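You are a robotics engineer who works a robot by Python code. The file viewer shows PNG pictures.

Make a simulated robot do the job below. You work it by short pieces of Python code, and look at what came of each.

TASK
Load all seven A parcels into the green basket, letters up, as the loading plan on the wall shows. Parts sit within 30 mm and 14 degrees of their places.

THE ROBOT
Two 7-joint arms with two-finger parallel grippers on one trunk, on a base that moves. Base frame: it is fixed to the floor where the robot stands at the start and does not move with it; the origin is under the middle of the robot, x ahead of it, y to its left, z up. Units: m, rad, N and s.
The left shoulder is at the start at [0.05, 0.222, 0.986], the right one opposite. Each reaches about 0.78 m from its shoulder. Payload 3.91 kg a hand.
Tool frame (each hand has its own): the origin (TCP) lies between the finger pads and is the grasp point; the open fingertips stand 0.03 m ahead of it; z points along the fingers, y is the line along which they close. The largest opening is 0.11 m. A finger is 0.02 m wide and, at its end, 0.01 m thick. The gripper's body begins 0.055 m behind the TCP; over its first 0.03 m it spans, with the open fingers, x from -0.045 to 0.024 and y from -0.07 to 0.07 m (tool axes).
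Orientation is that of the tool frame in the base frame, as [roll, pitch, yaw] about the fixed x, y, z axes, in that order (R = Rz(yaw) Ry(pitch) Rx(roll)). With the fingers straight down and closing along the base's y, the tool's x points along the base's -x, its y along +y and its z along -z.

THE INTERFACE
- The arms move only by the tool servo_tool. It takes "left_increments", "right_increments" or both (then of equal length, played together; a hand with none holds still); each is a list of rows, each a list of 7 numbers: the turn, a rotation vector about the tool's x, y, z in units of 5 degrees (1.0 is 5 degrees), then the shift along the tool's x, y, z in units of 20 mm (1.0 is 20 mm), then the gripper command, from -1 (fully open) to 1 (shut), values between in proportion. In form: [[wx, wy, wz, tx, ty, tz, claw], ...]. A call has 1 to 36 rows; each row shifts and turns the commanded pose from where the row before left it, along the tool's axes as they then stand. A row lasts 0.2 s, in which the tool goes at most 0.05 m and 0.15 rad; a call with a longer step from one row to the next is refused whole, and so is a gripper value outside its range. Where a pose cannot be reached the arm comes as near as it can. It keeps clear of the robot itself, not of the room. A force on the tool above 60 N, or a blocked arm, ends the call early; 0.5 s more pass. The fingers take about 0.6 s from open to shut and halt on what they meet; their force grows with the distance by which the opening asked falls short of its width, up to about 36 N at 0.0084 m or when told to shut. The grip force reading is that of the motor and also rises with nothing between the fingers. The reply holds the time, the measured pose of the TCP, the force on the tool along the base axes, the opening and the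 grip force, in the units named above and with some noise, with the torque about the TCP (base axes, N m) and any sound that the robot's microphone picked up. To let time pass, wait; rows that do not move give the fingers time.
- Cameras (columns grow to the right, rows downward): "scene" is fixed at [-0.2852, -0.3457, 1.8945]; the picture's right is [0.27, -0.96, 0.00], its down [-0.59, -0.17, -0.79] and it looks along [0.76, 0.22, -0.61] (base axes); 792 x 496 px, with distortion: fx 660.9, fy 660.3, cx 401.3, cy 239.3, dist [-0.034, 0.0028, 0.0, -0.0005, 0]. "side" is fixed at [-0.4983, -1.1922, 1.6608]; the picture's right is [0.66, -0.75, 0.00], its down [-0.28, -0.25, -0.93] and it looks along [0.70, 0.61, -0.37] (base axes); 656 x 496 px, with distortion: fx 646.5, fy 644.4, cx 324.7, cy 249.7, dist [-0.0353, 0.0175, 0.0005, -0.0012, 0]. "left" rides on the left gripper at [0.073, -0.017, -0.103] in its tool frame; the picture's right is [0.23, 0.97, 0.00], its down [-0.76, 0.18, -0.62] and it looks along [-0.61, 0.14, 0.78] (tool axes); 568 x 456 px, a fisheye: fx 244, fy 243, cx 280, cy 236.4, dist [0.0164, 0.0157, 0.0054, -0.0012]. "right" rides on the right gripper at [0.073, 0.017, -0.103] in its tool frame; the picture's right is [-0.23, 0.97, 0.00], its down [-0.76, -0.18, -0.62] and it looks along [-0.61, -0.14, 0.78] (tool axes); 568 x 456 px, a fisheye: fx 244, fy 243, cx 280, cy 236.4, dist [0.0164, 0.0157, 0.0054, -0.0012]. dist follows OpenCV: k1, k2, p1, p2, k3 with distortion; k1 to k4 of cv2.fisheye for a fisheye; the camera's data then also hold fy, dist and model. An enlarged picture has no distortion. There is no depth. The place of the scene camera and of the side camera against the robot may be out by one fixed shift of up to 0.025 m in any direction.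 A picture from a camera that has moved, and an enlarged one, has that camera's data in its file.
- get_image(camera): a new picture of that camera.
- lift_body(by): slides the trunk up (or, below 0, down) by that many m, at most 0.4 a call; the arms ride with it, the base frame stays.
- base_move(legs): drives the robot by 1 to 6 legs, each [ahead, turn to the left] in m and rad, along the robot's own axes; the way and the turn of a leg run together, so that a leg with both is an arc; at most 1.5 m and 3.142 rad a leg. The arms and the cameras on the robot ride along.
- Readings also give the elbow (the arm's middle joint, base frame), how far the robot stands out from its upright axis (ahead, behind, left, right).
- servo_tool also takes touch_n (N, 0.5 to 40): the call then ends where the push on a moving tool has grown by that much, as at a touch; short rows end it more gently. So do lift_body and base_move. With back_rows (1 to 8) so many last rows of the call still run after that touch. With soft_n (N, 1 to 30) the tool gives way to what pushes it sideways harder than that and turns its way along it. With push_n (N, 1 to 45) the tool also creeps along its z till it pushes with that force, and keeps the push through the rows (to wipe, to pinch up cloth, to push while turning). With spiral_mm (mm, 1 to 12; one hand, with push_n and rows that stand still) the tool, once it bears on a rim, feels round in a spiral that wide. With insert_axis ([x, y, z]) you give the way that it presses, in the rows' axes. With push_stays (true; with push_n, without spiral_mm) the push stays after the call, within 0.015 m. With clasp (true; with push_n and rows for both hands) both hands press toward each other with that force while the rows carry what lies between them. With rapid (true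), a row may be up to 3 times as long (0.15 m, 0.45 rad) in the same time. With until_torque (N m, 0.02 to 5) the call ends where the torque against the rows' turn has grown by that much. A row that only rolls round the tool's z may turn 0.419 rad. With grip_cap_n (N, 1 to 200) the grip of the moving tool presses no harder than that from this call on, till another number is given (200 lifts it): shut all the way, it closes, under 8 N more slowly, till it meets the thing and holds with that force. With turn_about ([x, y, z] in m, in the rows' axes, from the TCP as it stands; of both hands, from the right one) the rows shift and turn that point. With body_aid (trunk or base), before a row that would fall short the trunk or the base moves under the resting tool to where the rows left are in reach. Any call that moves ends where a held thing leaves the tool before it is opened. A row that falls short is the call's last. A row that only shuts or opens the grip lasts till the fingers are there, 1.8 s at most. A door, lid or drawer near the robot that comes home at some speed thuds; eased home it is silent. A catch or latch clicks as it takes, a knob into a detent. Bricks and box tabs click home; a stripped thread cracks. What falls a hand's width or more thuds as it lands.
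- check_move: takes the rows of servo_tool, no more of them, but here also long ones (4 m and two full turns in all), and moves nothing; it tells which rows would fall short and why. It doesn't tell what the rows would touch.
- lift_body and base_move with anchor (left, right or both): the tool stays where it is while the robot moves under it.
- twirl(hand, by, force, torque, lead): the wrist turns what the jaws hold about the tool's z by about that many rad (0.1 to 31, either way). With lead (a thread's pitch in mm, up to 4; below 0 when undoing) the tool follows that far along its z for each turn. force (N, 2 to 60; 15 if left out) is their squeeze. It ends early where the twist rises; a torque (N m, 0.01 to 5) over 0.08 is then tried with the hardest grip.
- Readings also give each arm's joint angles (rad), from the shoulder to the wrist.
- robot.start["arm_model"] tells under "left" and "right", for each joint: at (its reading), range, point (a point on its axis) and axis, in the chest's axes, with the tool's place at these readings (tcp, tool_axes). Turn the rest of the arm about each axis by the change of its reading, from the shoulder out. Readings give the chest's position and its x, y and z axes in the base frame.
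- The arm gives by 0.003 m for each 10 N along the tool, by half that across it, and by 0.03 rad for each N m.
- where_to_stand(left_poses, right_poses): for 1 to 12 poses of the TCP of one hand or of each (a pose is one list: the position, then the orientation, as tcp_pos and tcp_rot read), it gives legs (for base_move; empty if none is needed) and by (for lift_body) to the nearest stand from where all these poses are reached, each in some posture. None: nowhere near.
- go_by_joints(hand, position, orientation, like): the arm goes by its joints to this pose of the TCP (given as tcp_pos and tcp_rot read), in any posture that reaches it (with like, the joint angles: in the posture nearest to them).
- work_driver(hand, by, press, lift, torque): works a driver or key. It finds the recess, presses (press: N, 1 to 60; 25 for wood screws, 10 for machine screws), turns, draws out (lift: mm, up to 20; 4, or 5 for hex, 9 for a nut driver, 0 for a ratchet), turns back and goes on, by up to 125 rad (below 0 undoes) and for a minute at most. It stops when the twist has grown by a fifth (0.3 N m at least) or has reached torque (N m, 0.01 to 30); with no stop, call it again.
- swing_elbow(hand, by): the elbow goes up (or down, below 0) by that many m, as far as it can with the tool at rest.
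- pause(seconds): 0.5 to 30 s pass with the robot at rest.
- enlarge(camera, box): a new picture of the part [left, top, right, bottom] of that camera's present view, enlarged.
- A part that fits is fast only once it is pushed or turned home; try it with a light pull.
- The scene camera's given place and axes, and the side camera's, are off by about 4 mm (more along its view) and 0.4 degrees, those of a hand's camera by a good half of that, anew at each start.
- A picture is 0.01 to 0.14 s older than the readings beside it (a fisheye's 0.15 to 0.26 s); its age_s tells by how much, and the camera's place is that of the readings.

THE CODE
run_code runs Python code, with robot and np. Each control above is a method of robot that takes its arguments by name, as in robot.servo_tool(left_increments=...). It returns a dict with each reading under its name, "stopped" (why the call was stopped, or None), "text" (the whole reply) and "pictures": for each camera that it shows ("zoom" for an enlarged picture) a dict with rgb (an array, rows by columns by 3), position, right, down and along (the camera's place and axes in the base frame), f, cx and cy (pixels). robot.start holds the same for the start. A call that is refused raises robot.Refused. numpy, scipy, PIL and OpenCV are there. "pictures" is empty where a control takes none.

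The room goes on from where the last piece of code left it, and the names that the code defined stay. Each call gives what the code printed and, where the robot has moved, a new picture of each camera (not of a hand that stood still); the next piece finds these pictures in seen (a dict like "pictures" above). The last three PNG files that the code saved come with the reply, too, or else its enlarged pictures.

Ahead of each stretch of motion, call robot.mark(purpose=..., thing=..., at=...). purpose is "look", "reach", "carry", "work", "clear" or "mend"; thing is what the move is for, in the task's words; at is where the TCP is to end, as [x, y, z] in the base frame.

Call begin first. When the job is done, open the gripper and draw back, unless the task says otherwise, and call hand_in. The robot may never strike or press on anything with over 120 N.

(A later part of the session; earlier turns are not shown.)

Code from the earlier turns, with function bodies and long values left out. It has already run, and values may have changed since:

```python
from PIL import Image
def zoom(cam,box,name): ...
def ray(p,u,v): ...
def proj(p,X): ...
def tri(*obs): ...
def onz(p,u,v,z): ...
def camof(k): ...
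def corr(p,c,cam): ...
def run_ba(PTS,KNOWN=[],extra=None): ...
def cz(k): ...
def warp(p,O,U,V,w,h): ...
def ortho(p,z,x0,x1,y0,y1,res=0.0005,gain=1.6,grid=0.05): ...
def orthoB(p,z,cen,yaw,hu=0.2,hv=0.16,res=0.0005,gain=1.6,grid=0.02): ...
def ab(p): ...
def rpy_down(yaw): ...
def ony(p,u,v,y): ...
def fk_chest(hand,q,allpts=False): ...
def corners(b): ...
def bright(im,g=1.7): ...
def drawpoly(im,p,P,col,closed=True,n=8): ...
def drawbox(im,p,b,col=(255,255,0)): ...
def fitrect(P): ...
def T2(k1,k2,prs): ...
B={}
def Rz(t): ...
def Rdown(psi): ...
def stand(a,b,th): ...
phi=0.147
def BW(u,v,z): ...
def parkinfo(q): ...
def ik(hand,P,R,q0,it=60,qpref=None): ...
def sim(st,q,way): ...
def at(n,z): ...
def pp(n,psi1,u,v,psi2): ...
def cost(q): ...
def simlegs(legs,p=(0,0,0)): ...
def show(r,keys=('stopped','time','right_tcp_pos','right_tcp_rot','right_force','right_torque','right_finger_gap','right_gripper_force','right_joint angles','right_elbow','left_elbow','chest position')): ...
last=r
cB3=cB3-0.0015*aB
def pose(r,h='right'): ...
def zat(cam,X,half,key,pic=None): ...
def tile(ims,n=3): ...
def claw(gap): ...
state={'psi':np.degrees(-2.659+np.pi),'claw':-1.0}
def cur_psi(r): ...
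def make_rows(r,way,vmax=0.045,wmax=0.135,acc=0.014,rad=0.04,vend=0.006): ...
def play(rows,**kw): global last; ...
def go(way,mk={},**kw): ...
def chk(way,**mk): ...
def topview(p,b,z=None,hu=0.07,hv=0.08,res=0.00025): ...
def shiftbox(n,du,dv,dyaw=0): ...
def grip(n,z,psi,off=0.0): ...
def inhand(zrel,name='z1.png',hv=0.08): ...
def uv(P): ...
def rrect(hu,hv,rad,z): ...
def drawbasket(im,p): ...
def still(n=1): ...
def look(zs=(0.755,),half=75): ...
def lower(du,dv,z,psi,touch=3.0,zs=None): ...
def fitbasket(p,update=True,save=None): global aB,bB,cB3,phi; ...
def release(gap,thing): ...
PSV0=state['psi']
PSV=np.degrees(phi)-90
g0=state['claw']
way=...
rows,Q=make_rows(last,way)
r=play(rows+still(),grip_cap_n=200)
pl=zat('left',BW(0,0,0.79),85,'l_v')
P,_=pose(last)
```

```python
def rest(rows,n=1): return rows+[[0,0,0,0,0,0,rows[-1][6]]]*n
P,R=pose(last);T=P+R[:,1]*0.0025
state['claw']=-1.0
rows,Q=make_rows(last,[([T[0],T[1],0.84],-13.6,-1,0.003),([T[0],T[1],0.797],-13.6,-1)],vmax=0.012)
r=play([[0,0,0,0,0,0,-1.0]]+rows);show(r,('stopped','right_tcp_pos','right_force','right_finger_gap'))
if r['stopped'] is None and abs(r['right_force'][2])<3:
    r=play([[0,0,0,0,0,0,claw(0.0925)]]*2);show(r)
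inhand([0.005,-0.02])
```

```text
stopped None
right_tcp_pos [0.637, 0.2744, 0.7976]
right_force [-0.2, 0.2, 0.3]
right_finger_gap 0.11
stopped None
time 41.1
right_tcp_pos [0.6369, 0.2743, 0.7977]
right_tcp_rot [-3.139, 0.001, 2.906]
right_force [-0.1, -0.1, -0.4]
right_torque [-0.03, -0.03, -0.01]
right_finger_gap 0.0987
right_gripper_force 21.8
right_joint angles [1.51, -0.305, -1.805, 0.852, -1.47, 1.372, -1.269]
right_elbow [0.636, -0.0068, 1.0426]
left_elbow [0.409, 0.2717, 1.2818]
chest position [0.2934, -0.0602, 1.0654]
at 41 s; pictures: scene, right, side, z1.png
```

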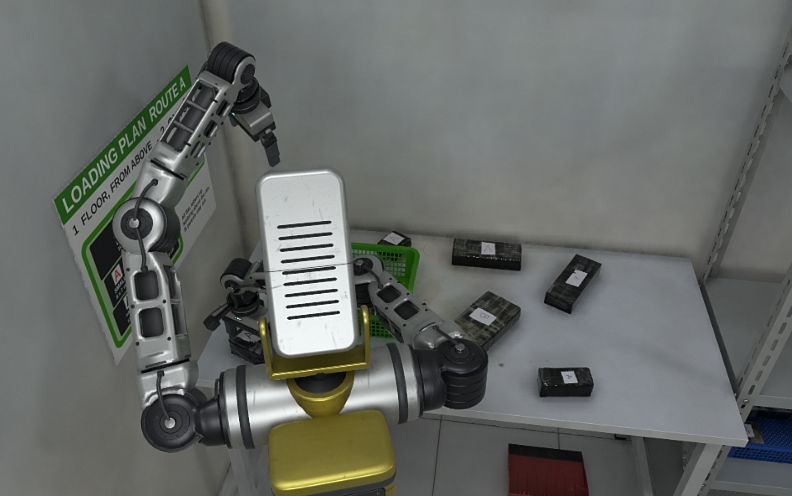

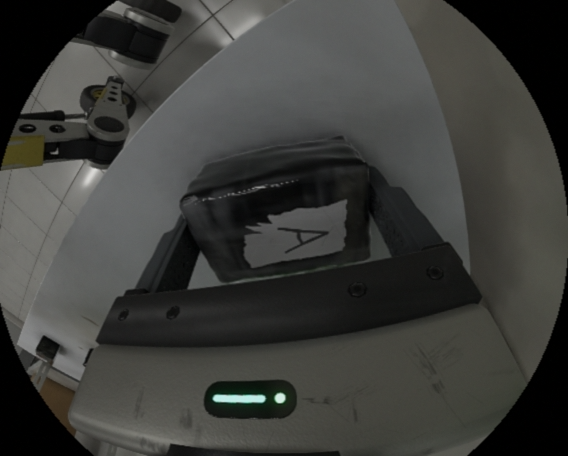

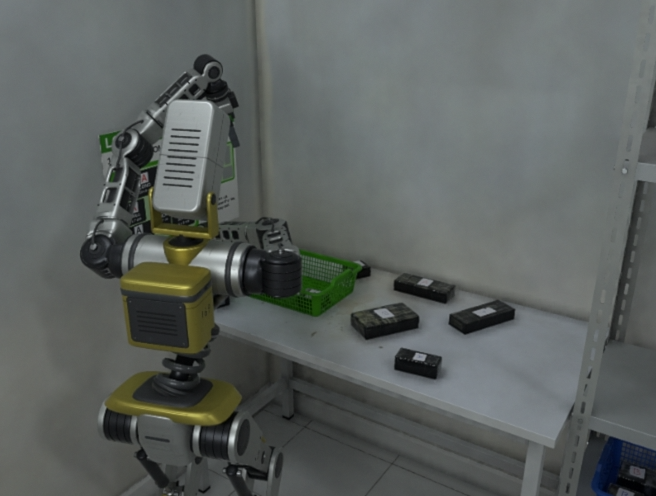

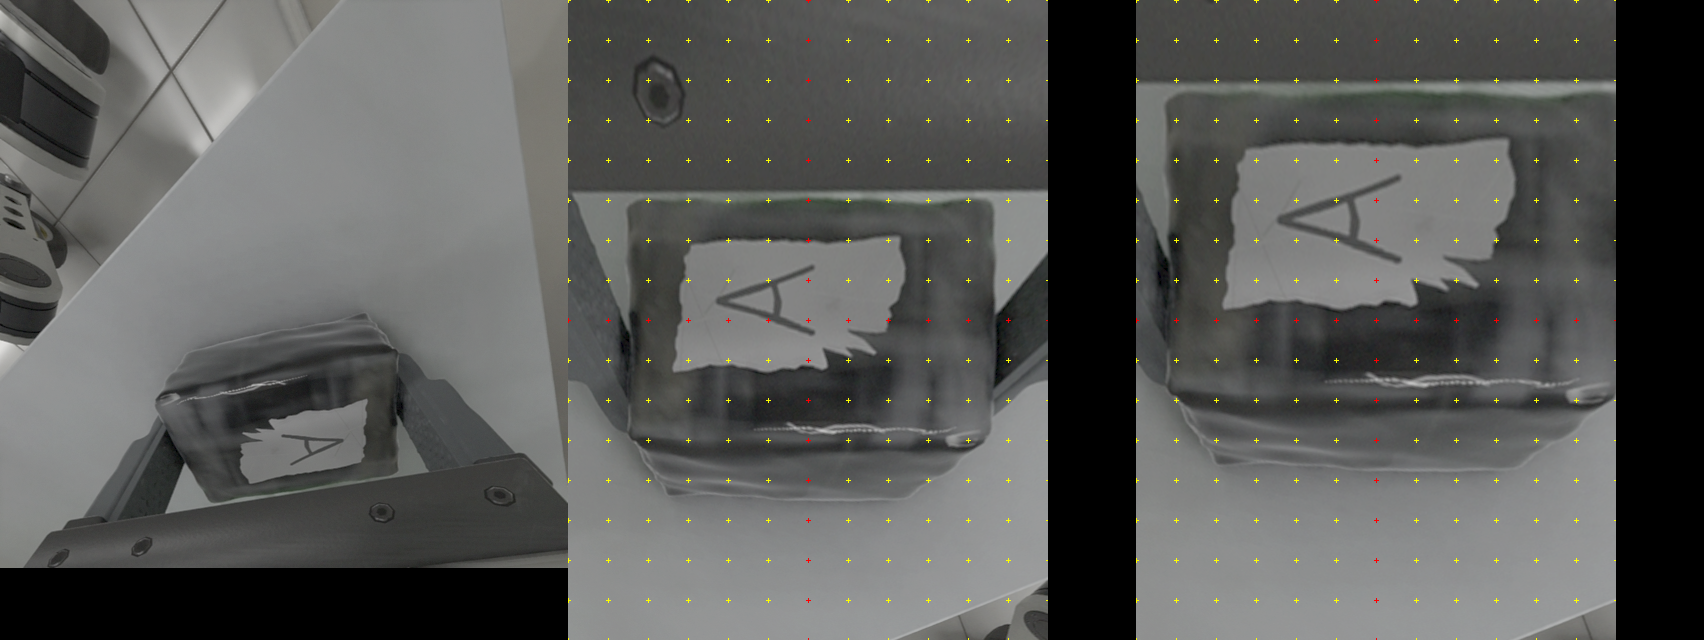

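```python
robot.mark(purpose='carry',thing='THICK A parcel',at=BW(.007,-.039,0.8007).tolist())
P,_=pose(last);g=state['claw']
rows,Q=make_rows(last,[([P[0],P[1],0.92],-17,g,0.03),(BW(.007,-.039,0.92),PSV,g,0.04),(BW(.007,-.039,0.847),PSV,g)],vmax=0.04)
r=play(rest(rows));show(r);print(uv(r['right_tcp_pos']),state)
look((0.77,0.825),85);fitbasket(cz('l_v'),False)
```

```text
stopped None
time 44.7
right_tcp_pos [0.8246, 0.109, 0.8472]
right_tcp_rot [3.139, -0.003, 1.72]
right_force [-0.3, -0.6, -1.5]
right_torque [0.01, -0.03, 0.01]
right_finger_gap 0.0987
right_gripper_force 21.8
right_joint angles [1.649, 0.305, -1.817, 1.152, -1.41, 1.395, -0.417]
right_elbow [0.7337, -0.163, 1.0834]
left_elbow [0.409, 0.2717, 1.2818]
chest position [0.2935, -0.0602, 1.0658]
[ 0.0067 -0.0381  0.8472] {'psi': np.float64(-81.45170488215376), 'claw': -0.6818181818181819}
basket shift mm [ 0.  -0.2] turn deg -0.03 grow -0.4 inliers [29, 51, 7, 15]
at 45 s; pictures: scene, right, side, z1.png, z2.png
```

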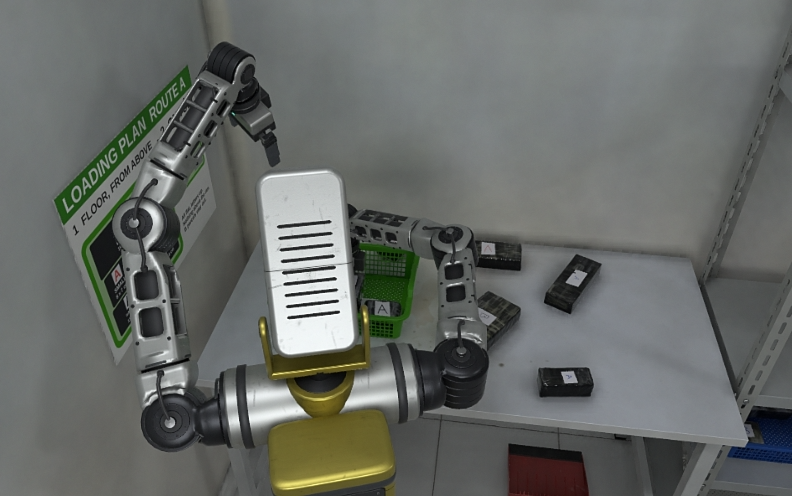

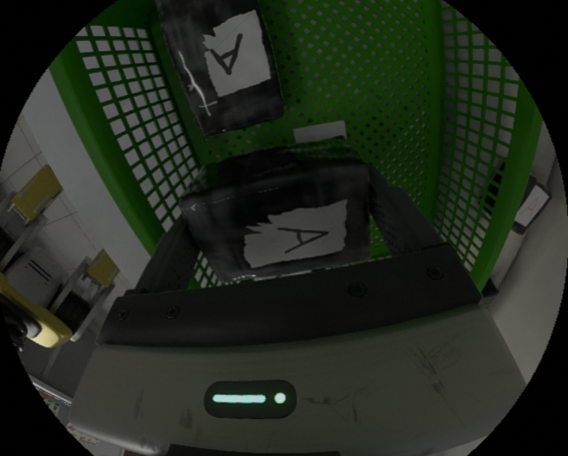

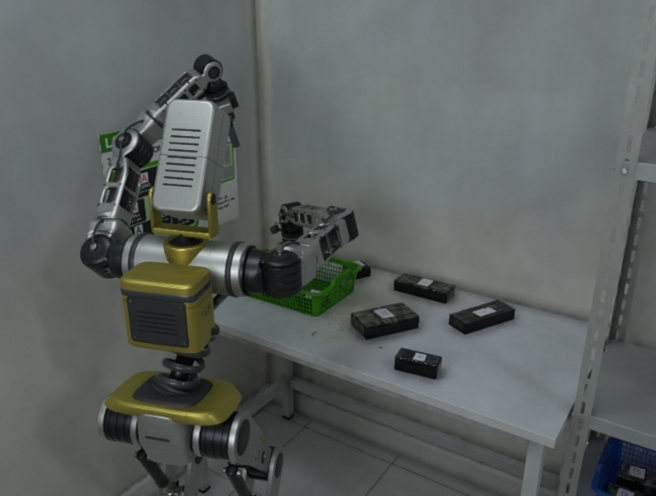

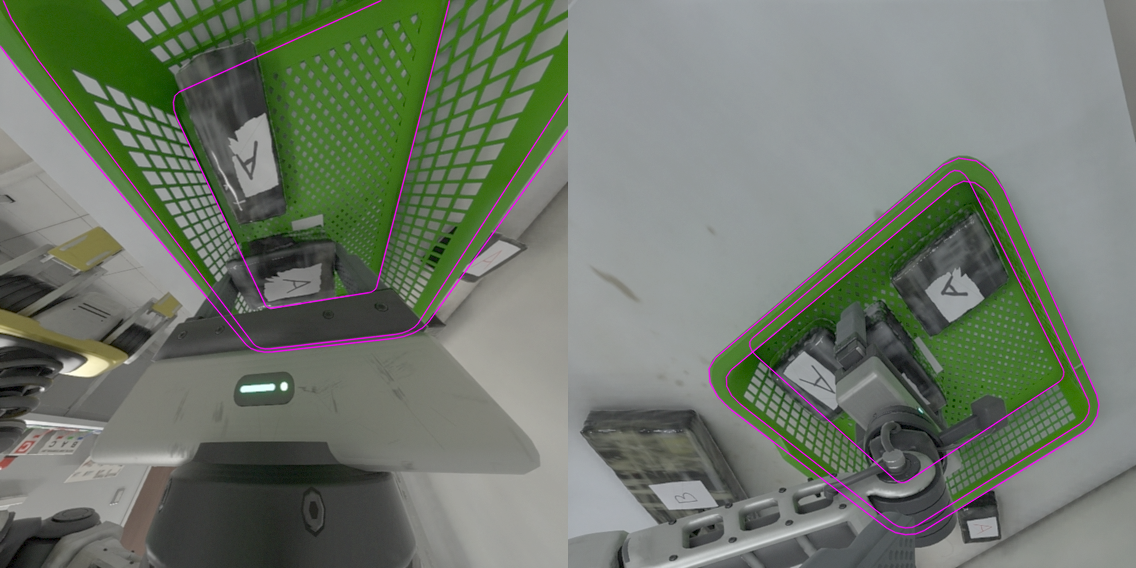

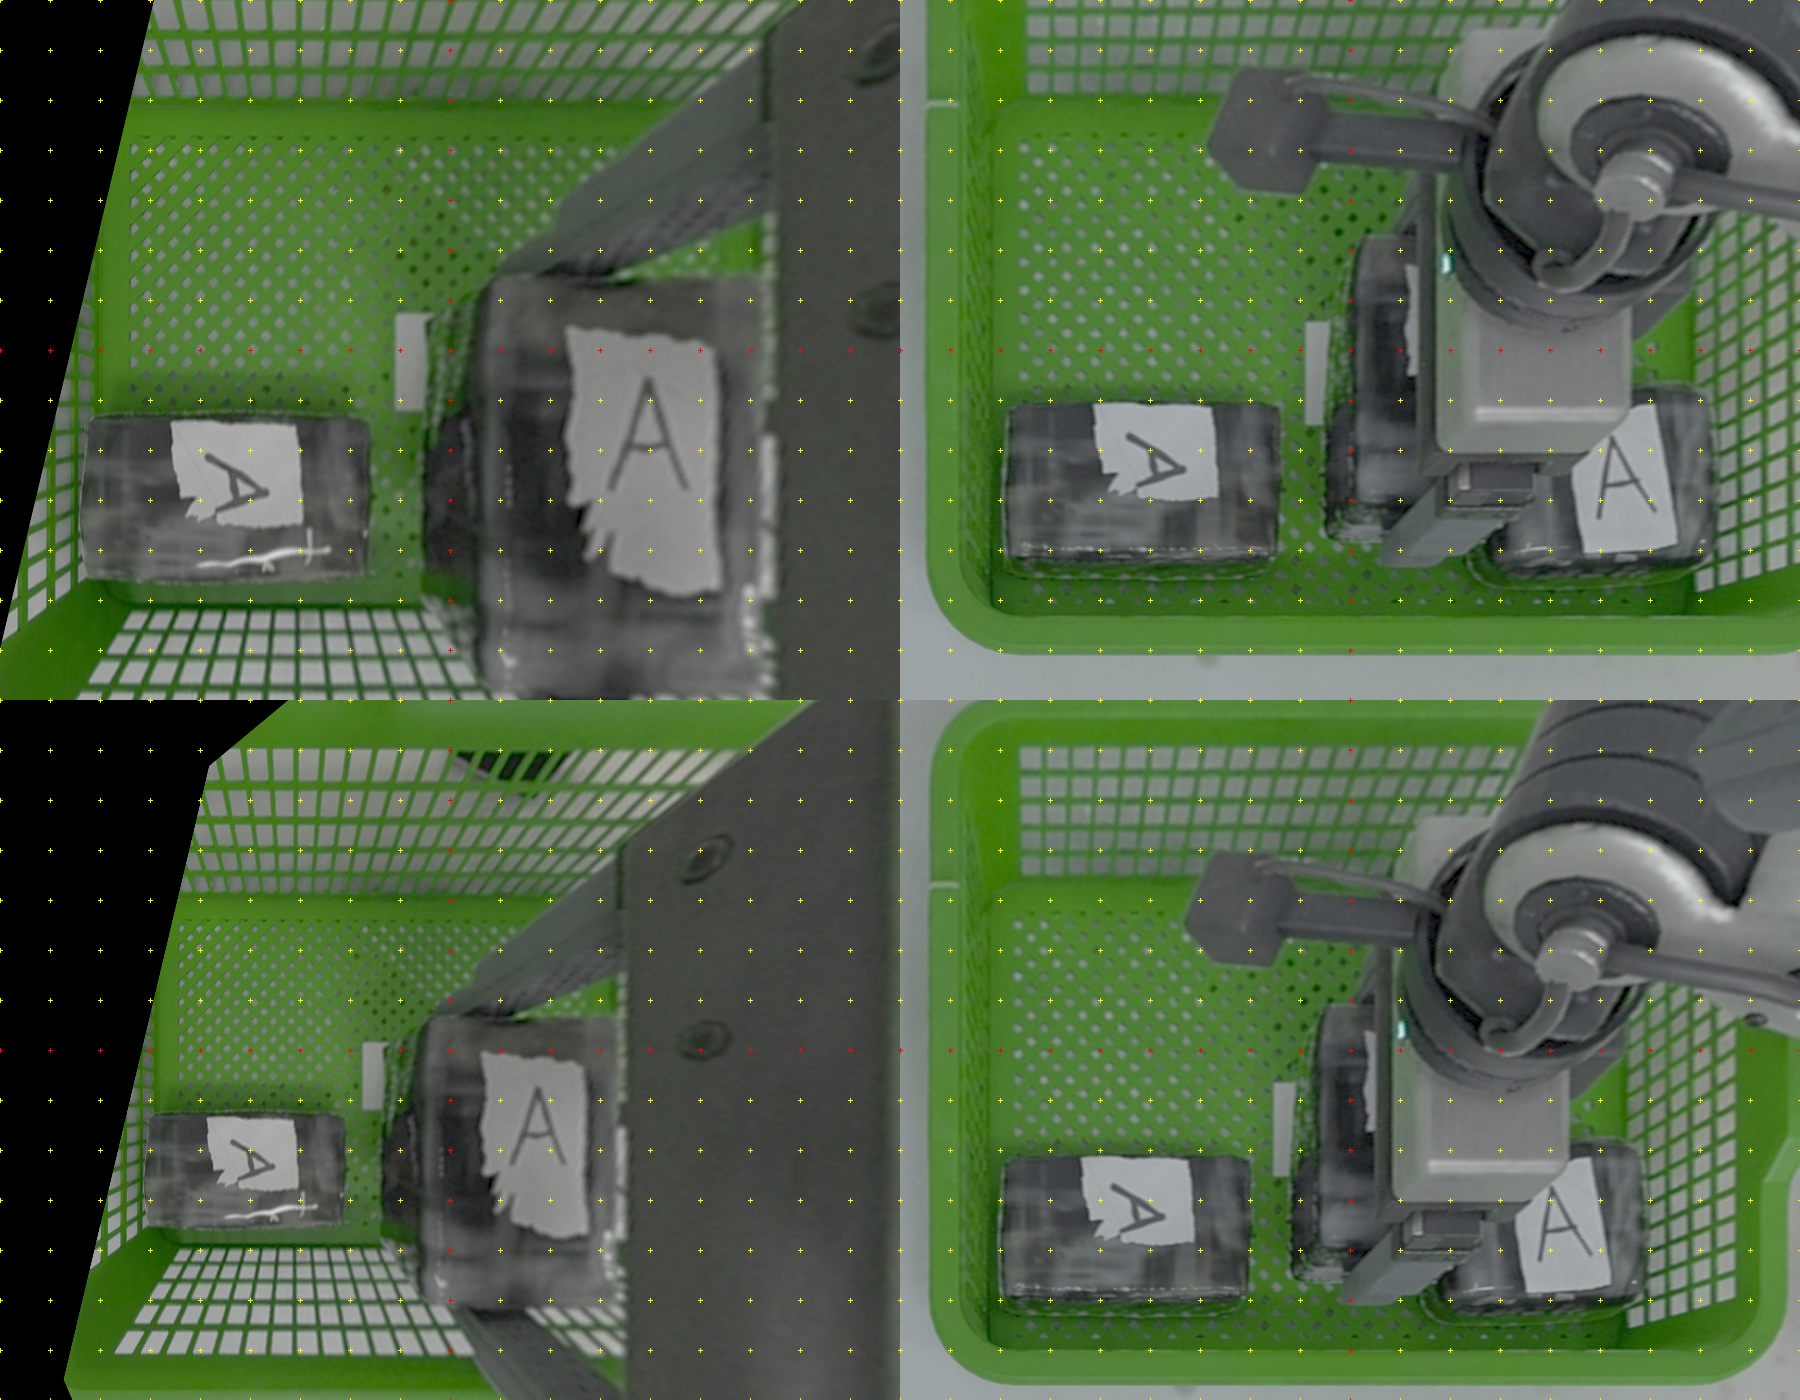

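```python
r=lower(-0.0008,-0.0005,0.796,PSV,zs=0.841);show(r,('stopped','time','right_force','right_torque','right_finger_gap'));print(uv(r['right_tcp_pos']))
def release(gap,thing):
    P,_=pose(last)
    robot.mark(purpose='clear',thing=thing,at=P.tolist())
    return play([[0,0,0,0,0,0,claw(gap)]])
if r['right_tcp_pos'][2]<0.803:
    r=release(0.107,'THICK A parcel');show(r,('stopped','time','right_force','right_torque','right_finger_gap'));print(uv(r['right_tcp_pos']))
look((0.77,),85);fitbasket(cz('l_v'),False)
P,_=pose(last);g0=state['claw'];g=claw(0.085)
PSU=np.degrees(phi)
way=[([P[0],P[1],0.905],PSV,g0,0.03),(at('SLIM',0.905),-73.4,g,0.05),(at('SLIM',0.80),-73.4,g)]
chk(way+[(at('SLIM',0.88),-73.4,g,0.001),(BW(0.25,0,0.93),-20,g),(BW(0.1,0.048,0.93),PSU,g,0.001),(BW(0.1,0.048,0.80),PSU,g)])
```

```text
stopped stopped in row 11 (right hand): the force on the tool changed by as much as was asked; the commanded pose now lies on the row's line, as far along as the tool got
time 47.5
right_force [1.0, -0.4, -1.1]
right_torque [0.02, -0.02, 0.02]
right_finger_gap 0.0987
[ 0.0052 -0.0396  0.802 ]
stopped None
time 48.1
right_force [0.0, -0.5, 0.1]
right_torque [0.0, -0.02, -0.03]
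right_finger_gap 0.1067
[ 0.0053 -0.0393  0.802 ]
basket shift mm [-0.1 -0.1] turn deg 0.0 grow -0.4 inliers [40, 51, 7, 15]
13 every row is in reach
at 48 s; pictures: scene, right, side, z1.png, z2.png
```

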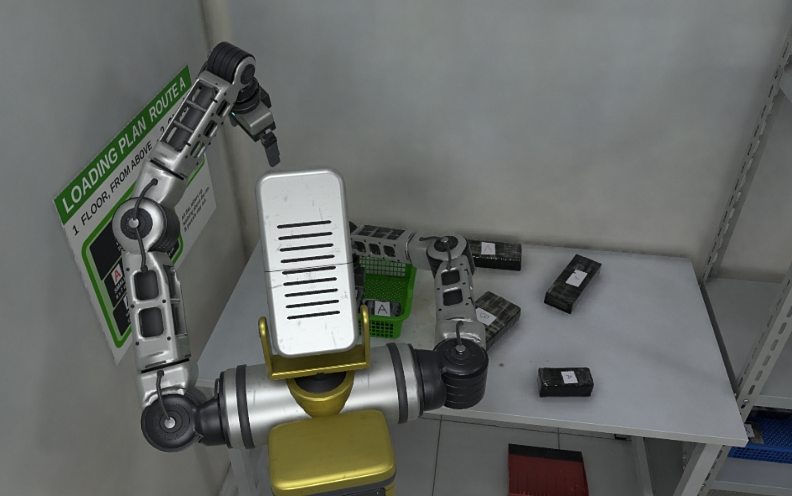

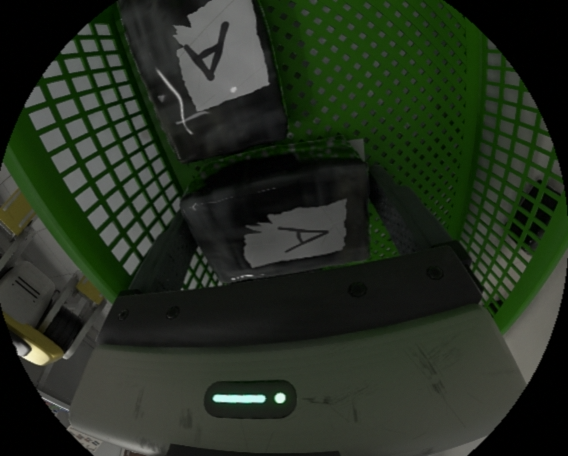

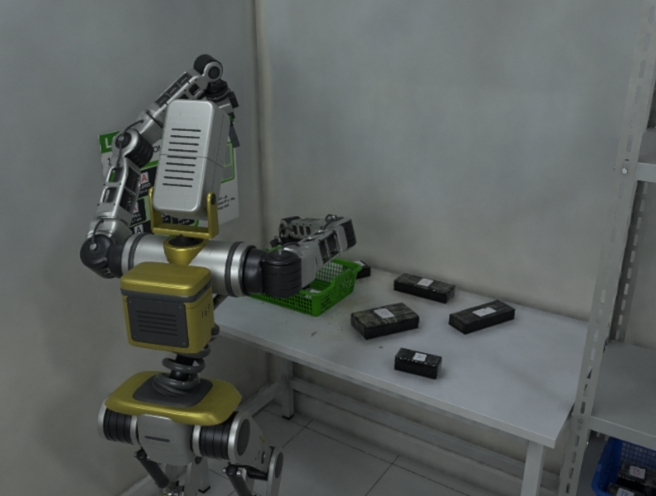

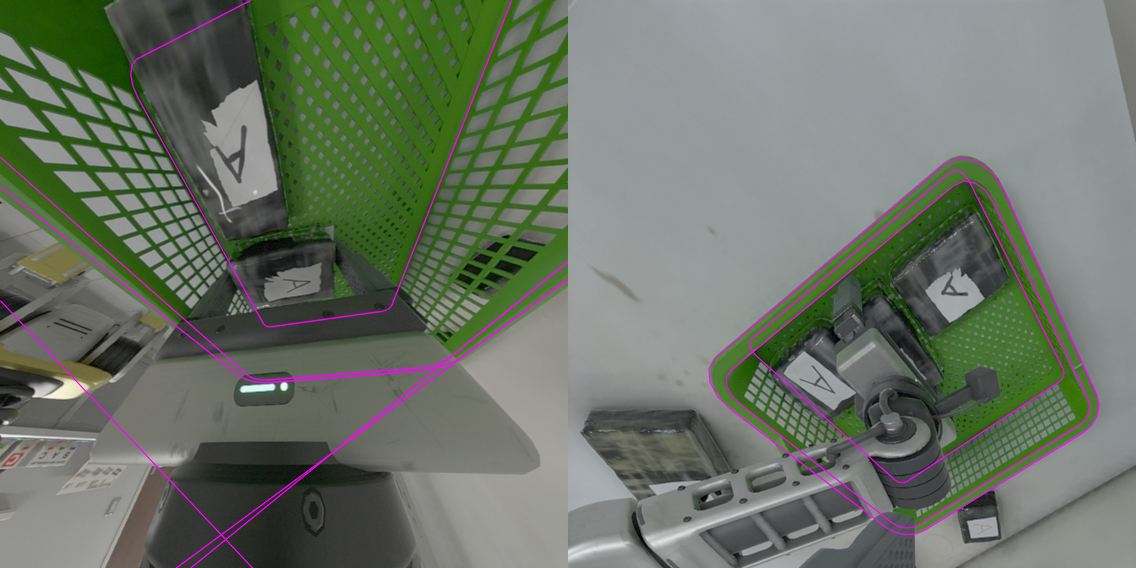

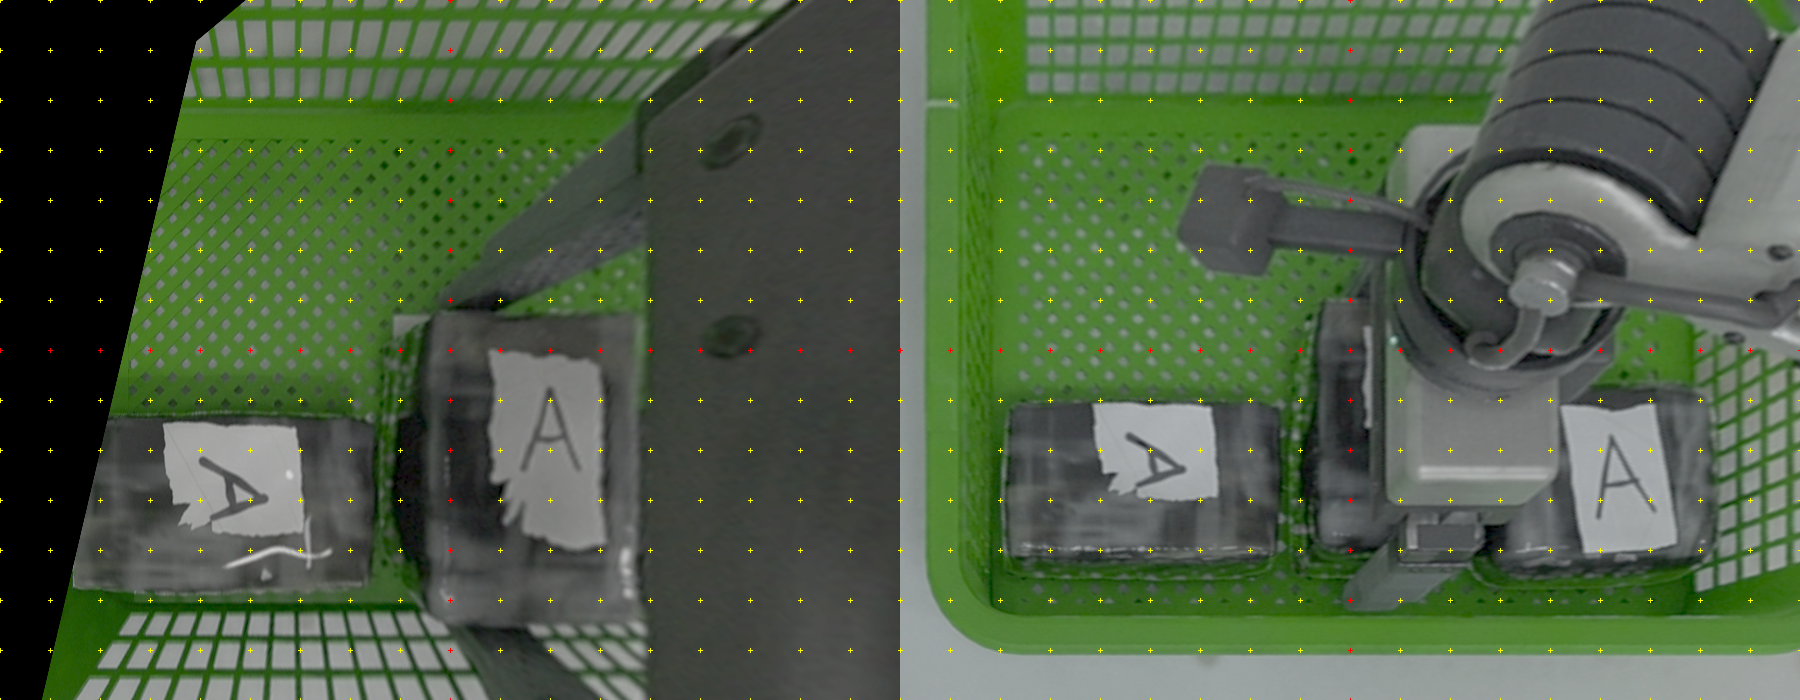

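```python
shiftbox('SLIM',0,-0.001)
way=[([P[0],P[1],0.915],PSV,g0,0.03),(BW(0.2,-0.09,0.91),-78,claw(0.098)),(at('SLIM',0.885),-73.4,g,0.04),(at('SLIM',0.80),-73.4,g)]
robot.mark(purpose='reach',thing='SLIM A parcel',at=at('SLIM',0.80))
rows,Q=make_rows(last,way);r=play(rows);show(r,('stopped','right_tcp_pos','right_force','right_finger_gap'))
if r['stopped'] is None and np.linalg.norm(np.array(r['right_tcp_pos'])-at('SLIM',0.80))<0.008:
    r=play([[0,0,0,0,0,0,claw(0.045)]]*2);show(r)
inhand([-0.005,-0.03])
pl=zat('left',BW(0,0,0.79),85,'l_v');fitbasket(pl,False)
Image.fromarray(np.hstack([orthoB(pl,z,cB3,phi,hu=0.18,hv=0.14,res=0.0004,gain=1.9) for z in(0.76,0.79)])).save('z2.png')
```

```text
stopped None
right_tcp_pos [0.7313, -0.424, 0.8011]
right_force [1.1, 0.0, -0.4]
right_finger_gap 0.0869
stopped None
time 53.5
right_tcp_pos [0.7302, -0.424, 0.8016]
right_tcp_rot [-3.134, 0.005, 1.867]
right_force [0.6, 0.1, 0.1]
right_torque [0.02, -0.01, -0.03]
right_finger_gap 0.0523
right_gripper_force 32.5
right_joint angles [1.869, 2.061, -1.998, 1.977, -1.768, 1.485, -1.426]
right_elbow [0.466, -0.5273, 1.0222]
left_elbow [0.4099, 0.2722, 1.2815]
chest position [0.2932, -0.061, 1.0667]
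basket shift mm [-0.2 -0.2] turn deg -0.02 grow -0.3 inliers [40, 51, 10, 15]
at 54 s; pictures: scene, right, side, z1.png, z2.png
```

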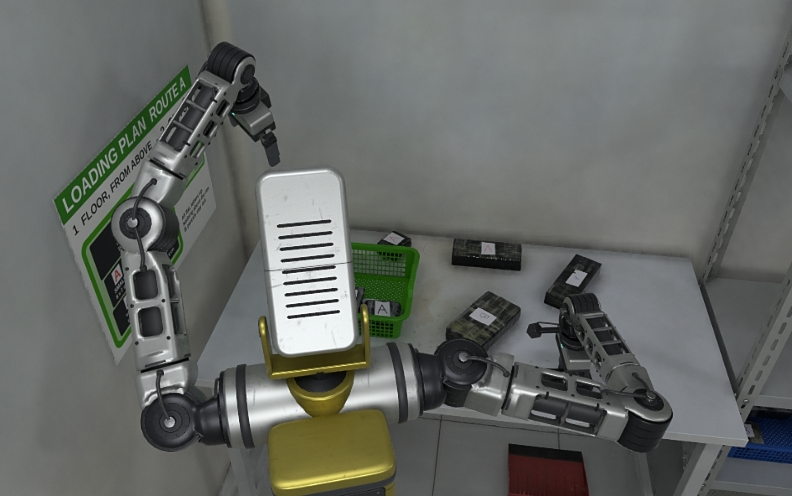

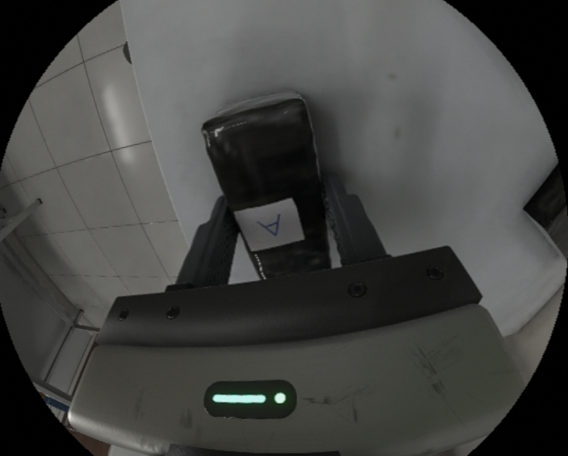

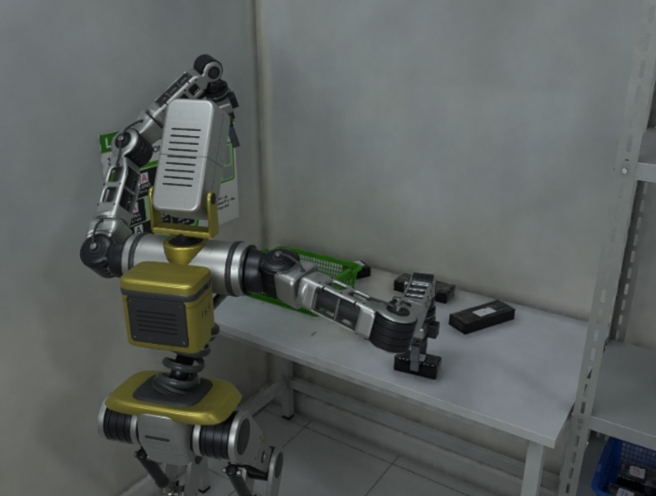

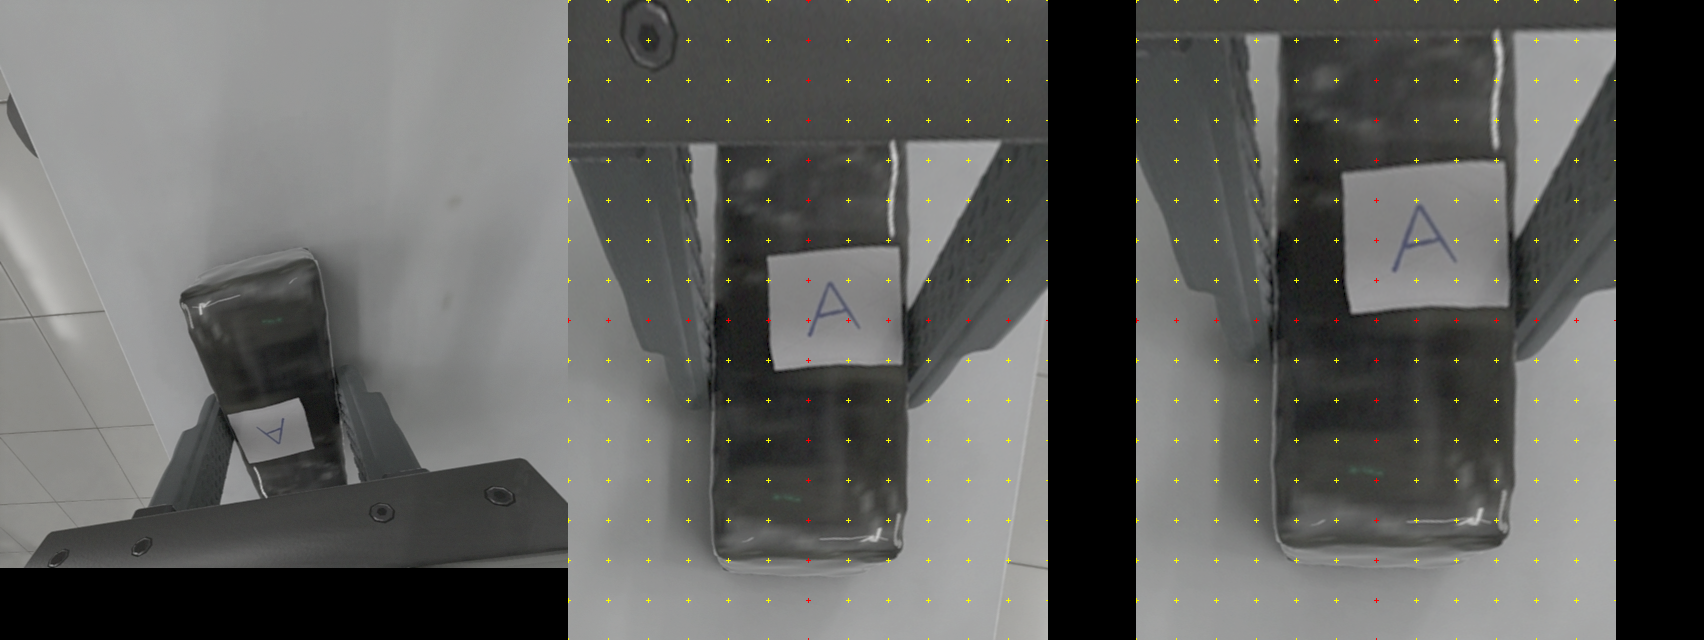

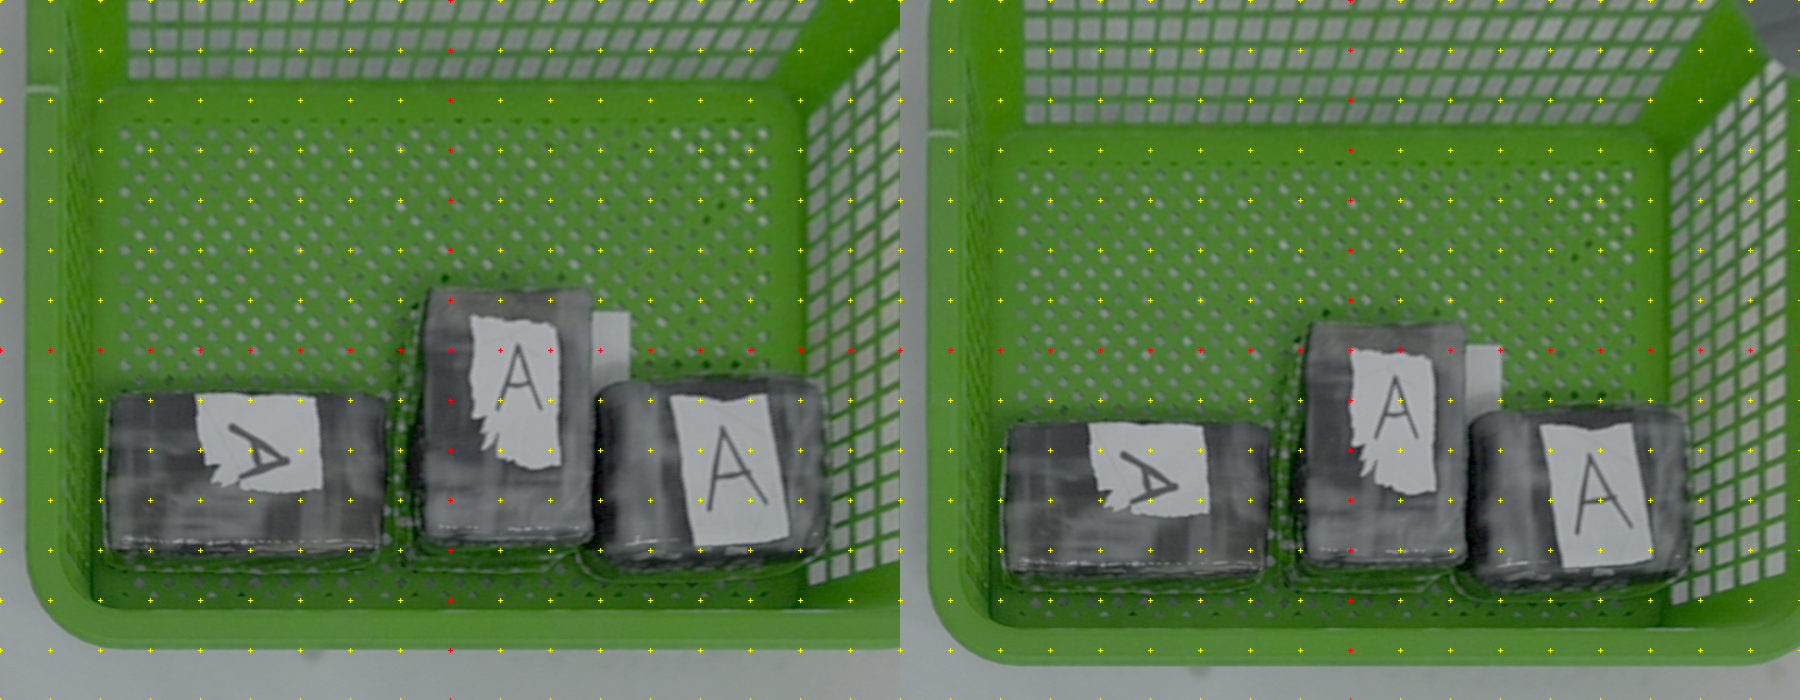

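```python
robot.mark(purpose='carry',thing='SLIM A parcel',at=BW(.098,.046,0.8046).tolist())
P,_=pose(last);g=state['claw']
rows,Q=make_rows(last,[(P+[0,0,0.075],-71,g,0.04),(BW(0.26,-0.045,0.93),-20,g),(BW(.098,.046,0.93),PSU,g,0.035),(BW(.098,.046,0.851),PSU,g)])
r=play(rest(rows));show(r);print(uv(r['right_tcp_pos']),state)
look((0.78,0.84),85);fitbasket(cz('l_v'),False)
```

```text
stopped None
time 57.5
right_tcp_pos [0.9217, 0.0309, 0.8542]
right_tcp_rot [3.141, 0.001, -2.992]
right_force [0.0, -0.4, -2.4]
right_torque [-0.01, -0.01, 0.02]
right_finger_gap 0.0523
right_gripper_force 31.9
right_joint angles [1.618, 0.403, -1.78, 0.869, -1.414, 1.45, -2.354]
right_elbow [0.7345, -0.1899, 1.074]
left_elbow [0.4069, 0.2708, 1.2769]
chest position [0.2936, -0.0593, 1.0646]
[0.0986 0.046  0.8542] {'psi': np.float64(8.57106165340542), 'claw': 0.18181818181818188}
basket shift mm [-0.  -0.1] turn deg 0.0 grow -0.3 inliers [31, 51, 7, 15]
at 57 s; pictures: scene, right, side, z1.png, z2.png
```

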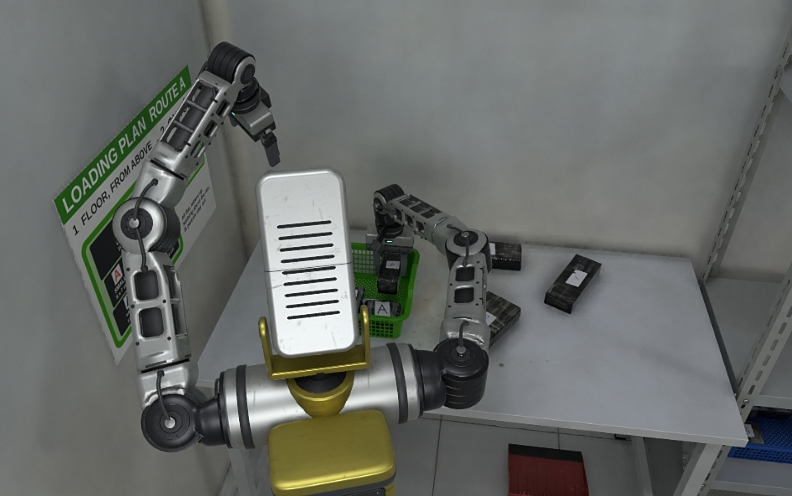

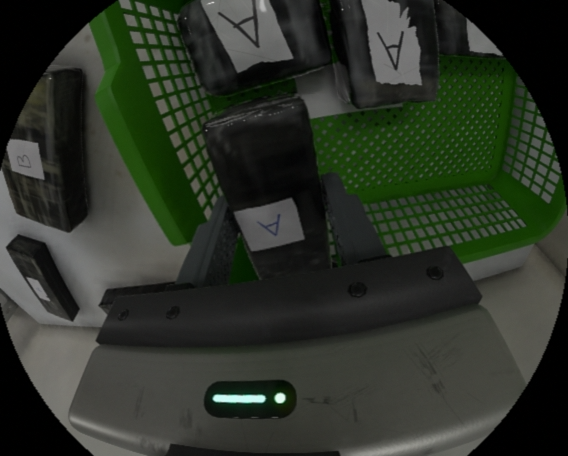

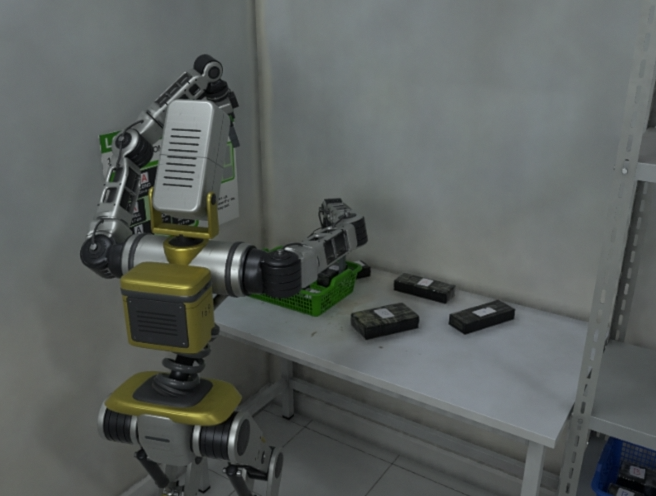

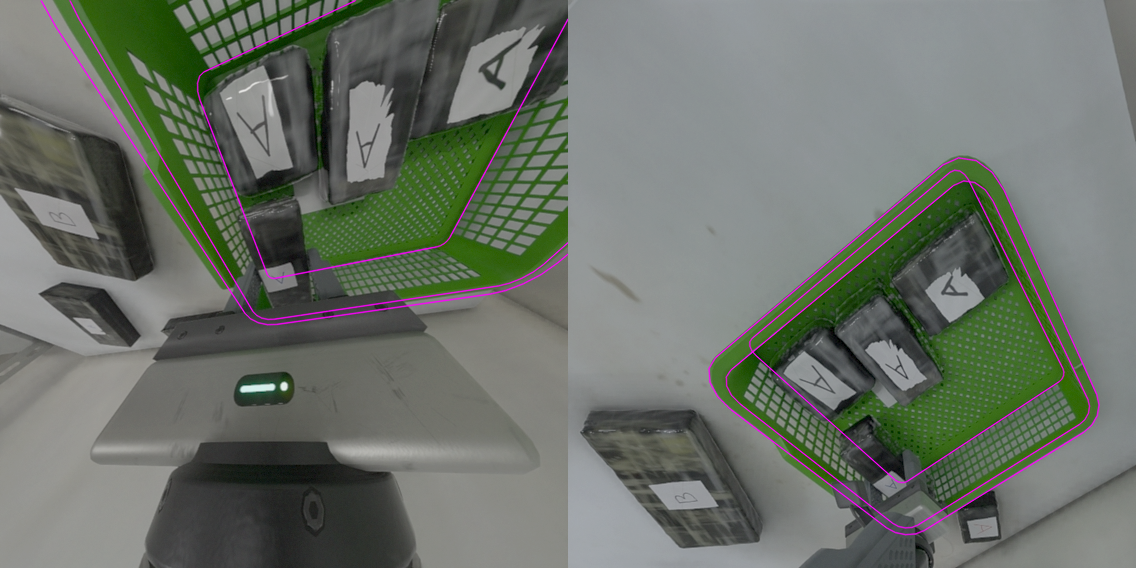

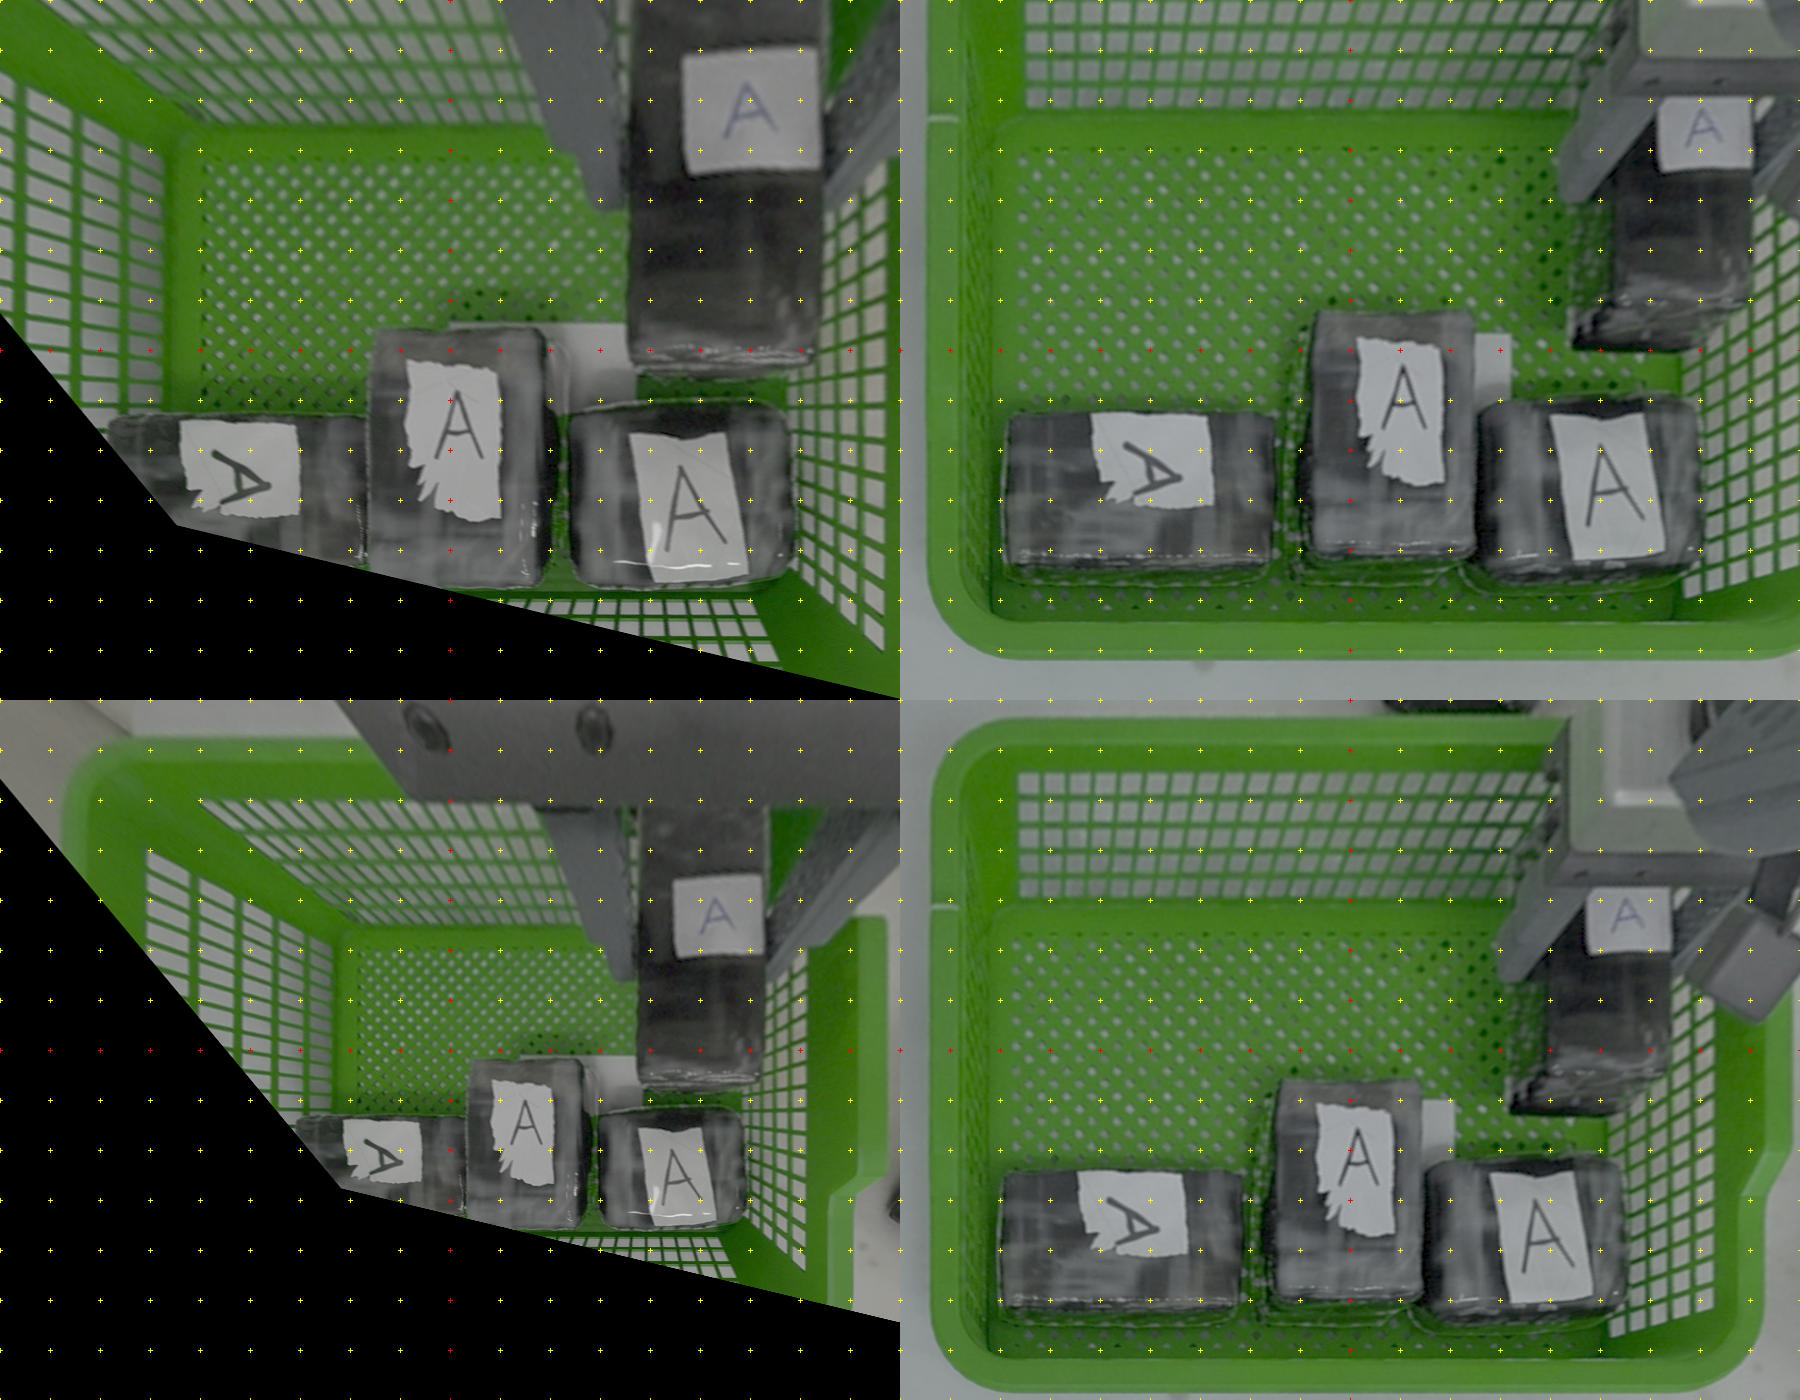

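```python
r=lower(-0.0005,0.001,0.797,PSU,zs=0.845);show(r,('stopped','time','right_force','right_torque','right_finger_gap'));print(uv(r['right_tcp_pos']))
if r['right_tcp_pos'][2]<0.808:
    r=release(0.062,'SLIM A parcel');show(r,('stopped','time','right_force','right_torque','right_finger_gap'));print(uv(r['right_tcp_pos']))
look((0.79,),85);fitbasket(cz('l_v'),False)
c=np.array(last['chest position']);h=np.arctan2(last['chest axes'][0][1],last['chest axes'][0][0]);print(ab(c),h)
for d,t in[(0.15,0),(0.16,0),(0.16,-0.03),(0.17,-0.05)]:
    x,y,hh=simlegs([[d,t]],(c[0],c[1],h));S=np.array([x,y,0])+Rz(hh)@[0.05,-0.2222,0]
    E=np.array([x,y,0])+Rz(hh-h)@(np.array(last['left_elbow'])-c)
    print(d,t,ab([x,y]),{n:round(float(np.linalg.norm(B[n][:2]-S[:2])),3) for n in('LONG','SMALL','FLAT')},'left elbow to wall',ab(E)[1]+0.386-0.065)
```

```text
stopped stopped in row 12 (right hand): the force on the tool changed by as much as was asked; the commanded pose now lies on the row's line, as far along as the tool got
time 60.3
right_force [0.5, -0.2, -1.9]
right_torque [0.0, -0.01, 0.01]
right_finger_gap 0.0523
[0.0975 0.0483 0.8054]
stopped None
time 60.9
right_force [0.6, 0.8, 0.0]
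right_torque [0.01, -0.02, -0.01]
right_finger_gap 0.0626
[0.0976 0.0486 0.8055]
basket shift mm [-0.  -0.1] turn deg -0.01 grow -0.4 inliers [37, 51, 7, 15]
[0.2824 0.0994] 0.48417520781526613
0.15 0 [0.4235 0.0486] {'LONG': 0.552, 'SMALL': 0.572, 'FLAT': 0.561} left elbow to wall 0.0584347667941863
0.16 0 [0.4329 0.0452] {'LONG': 0.543, 'SMALL': 0.562, 'FLAT': 0.555} left elbow to wall 0.05505115123588572
0.16 -0.03 [0.4337 0.0475] {'LONG': 0.547, 'SMALL': 0.568, 'FLAT': 0.556} left elbow to wall 0.062201102198582825
0.17 -0.05 [0.4437 0.0459] {'LONG': 0.541, 'SMALL': 0.563, 'FLAT': 0.55} left elbow to wall 0.06398267776607891
at 61 s; pictures: scene, right, side, z1.png, z2.png
```

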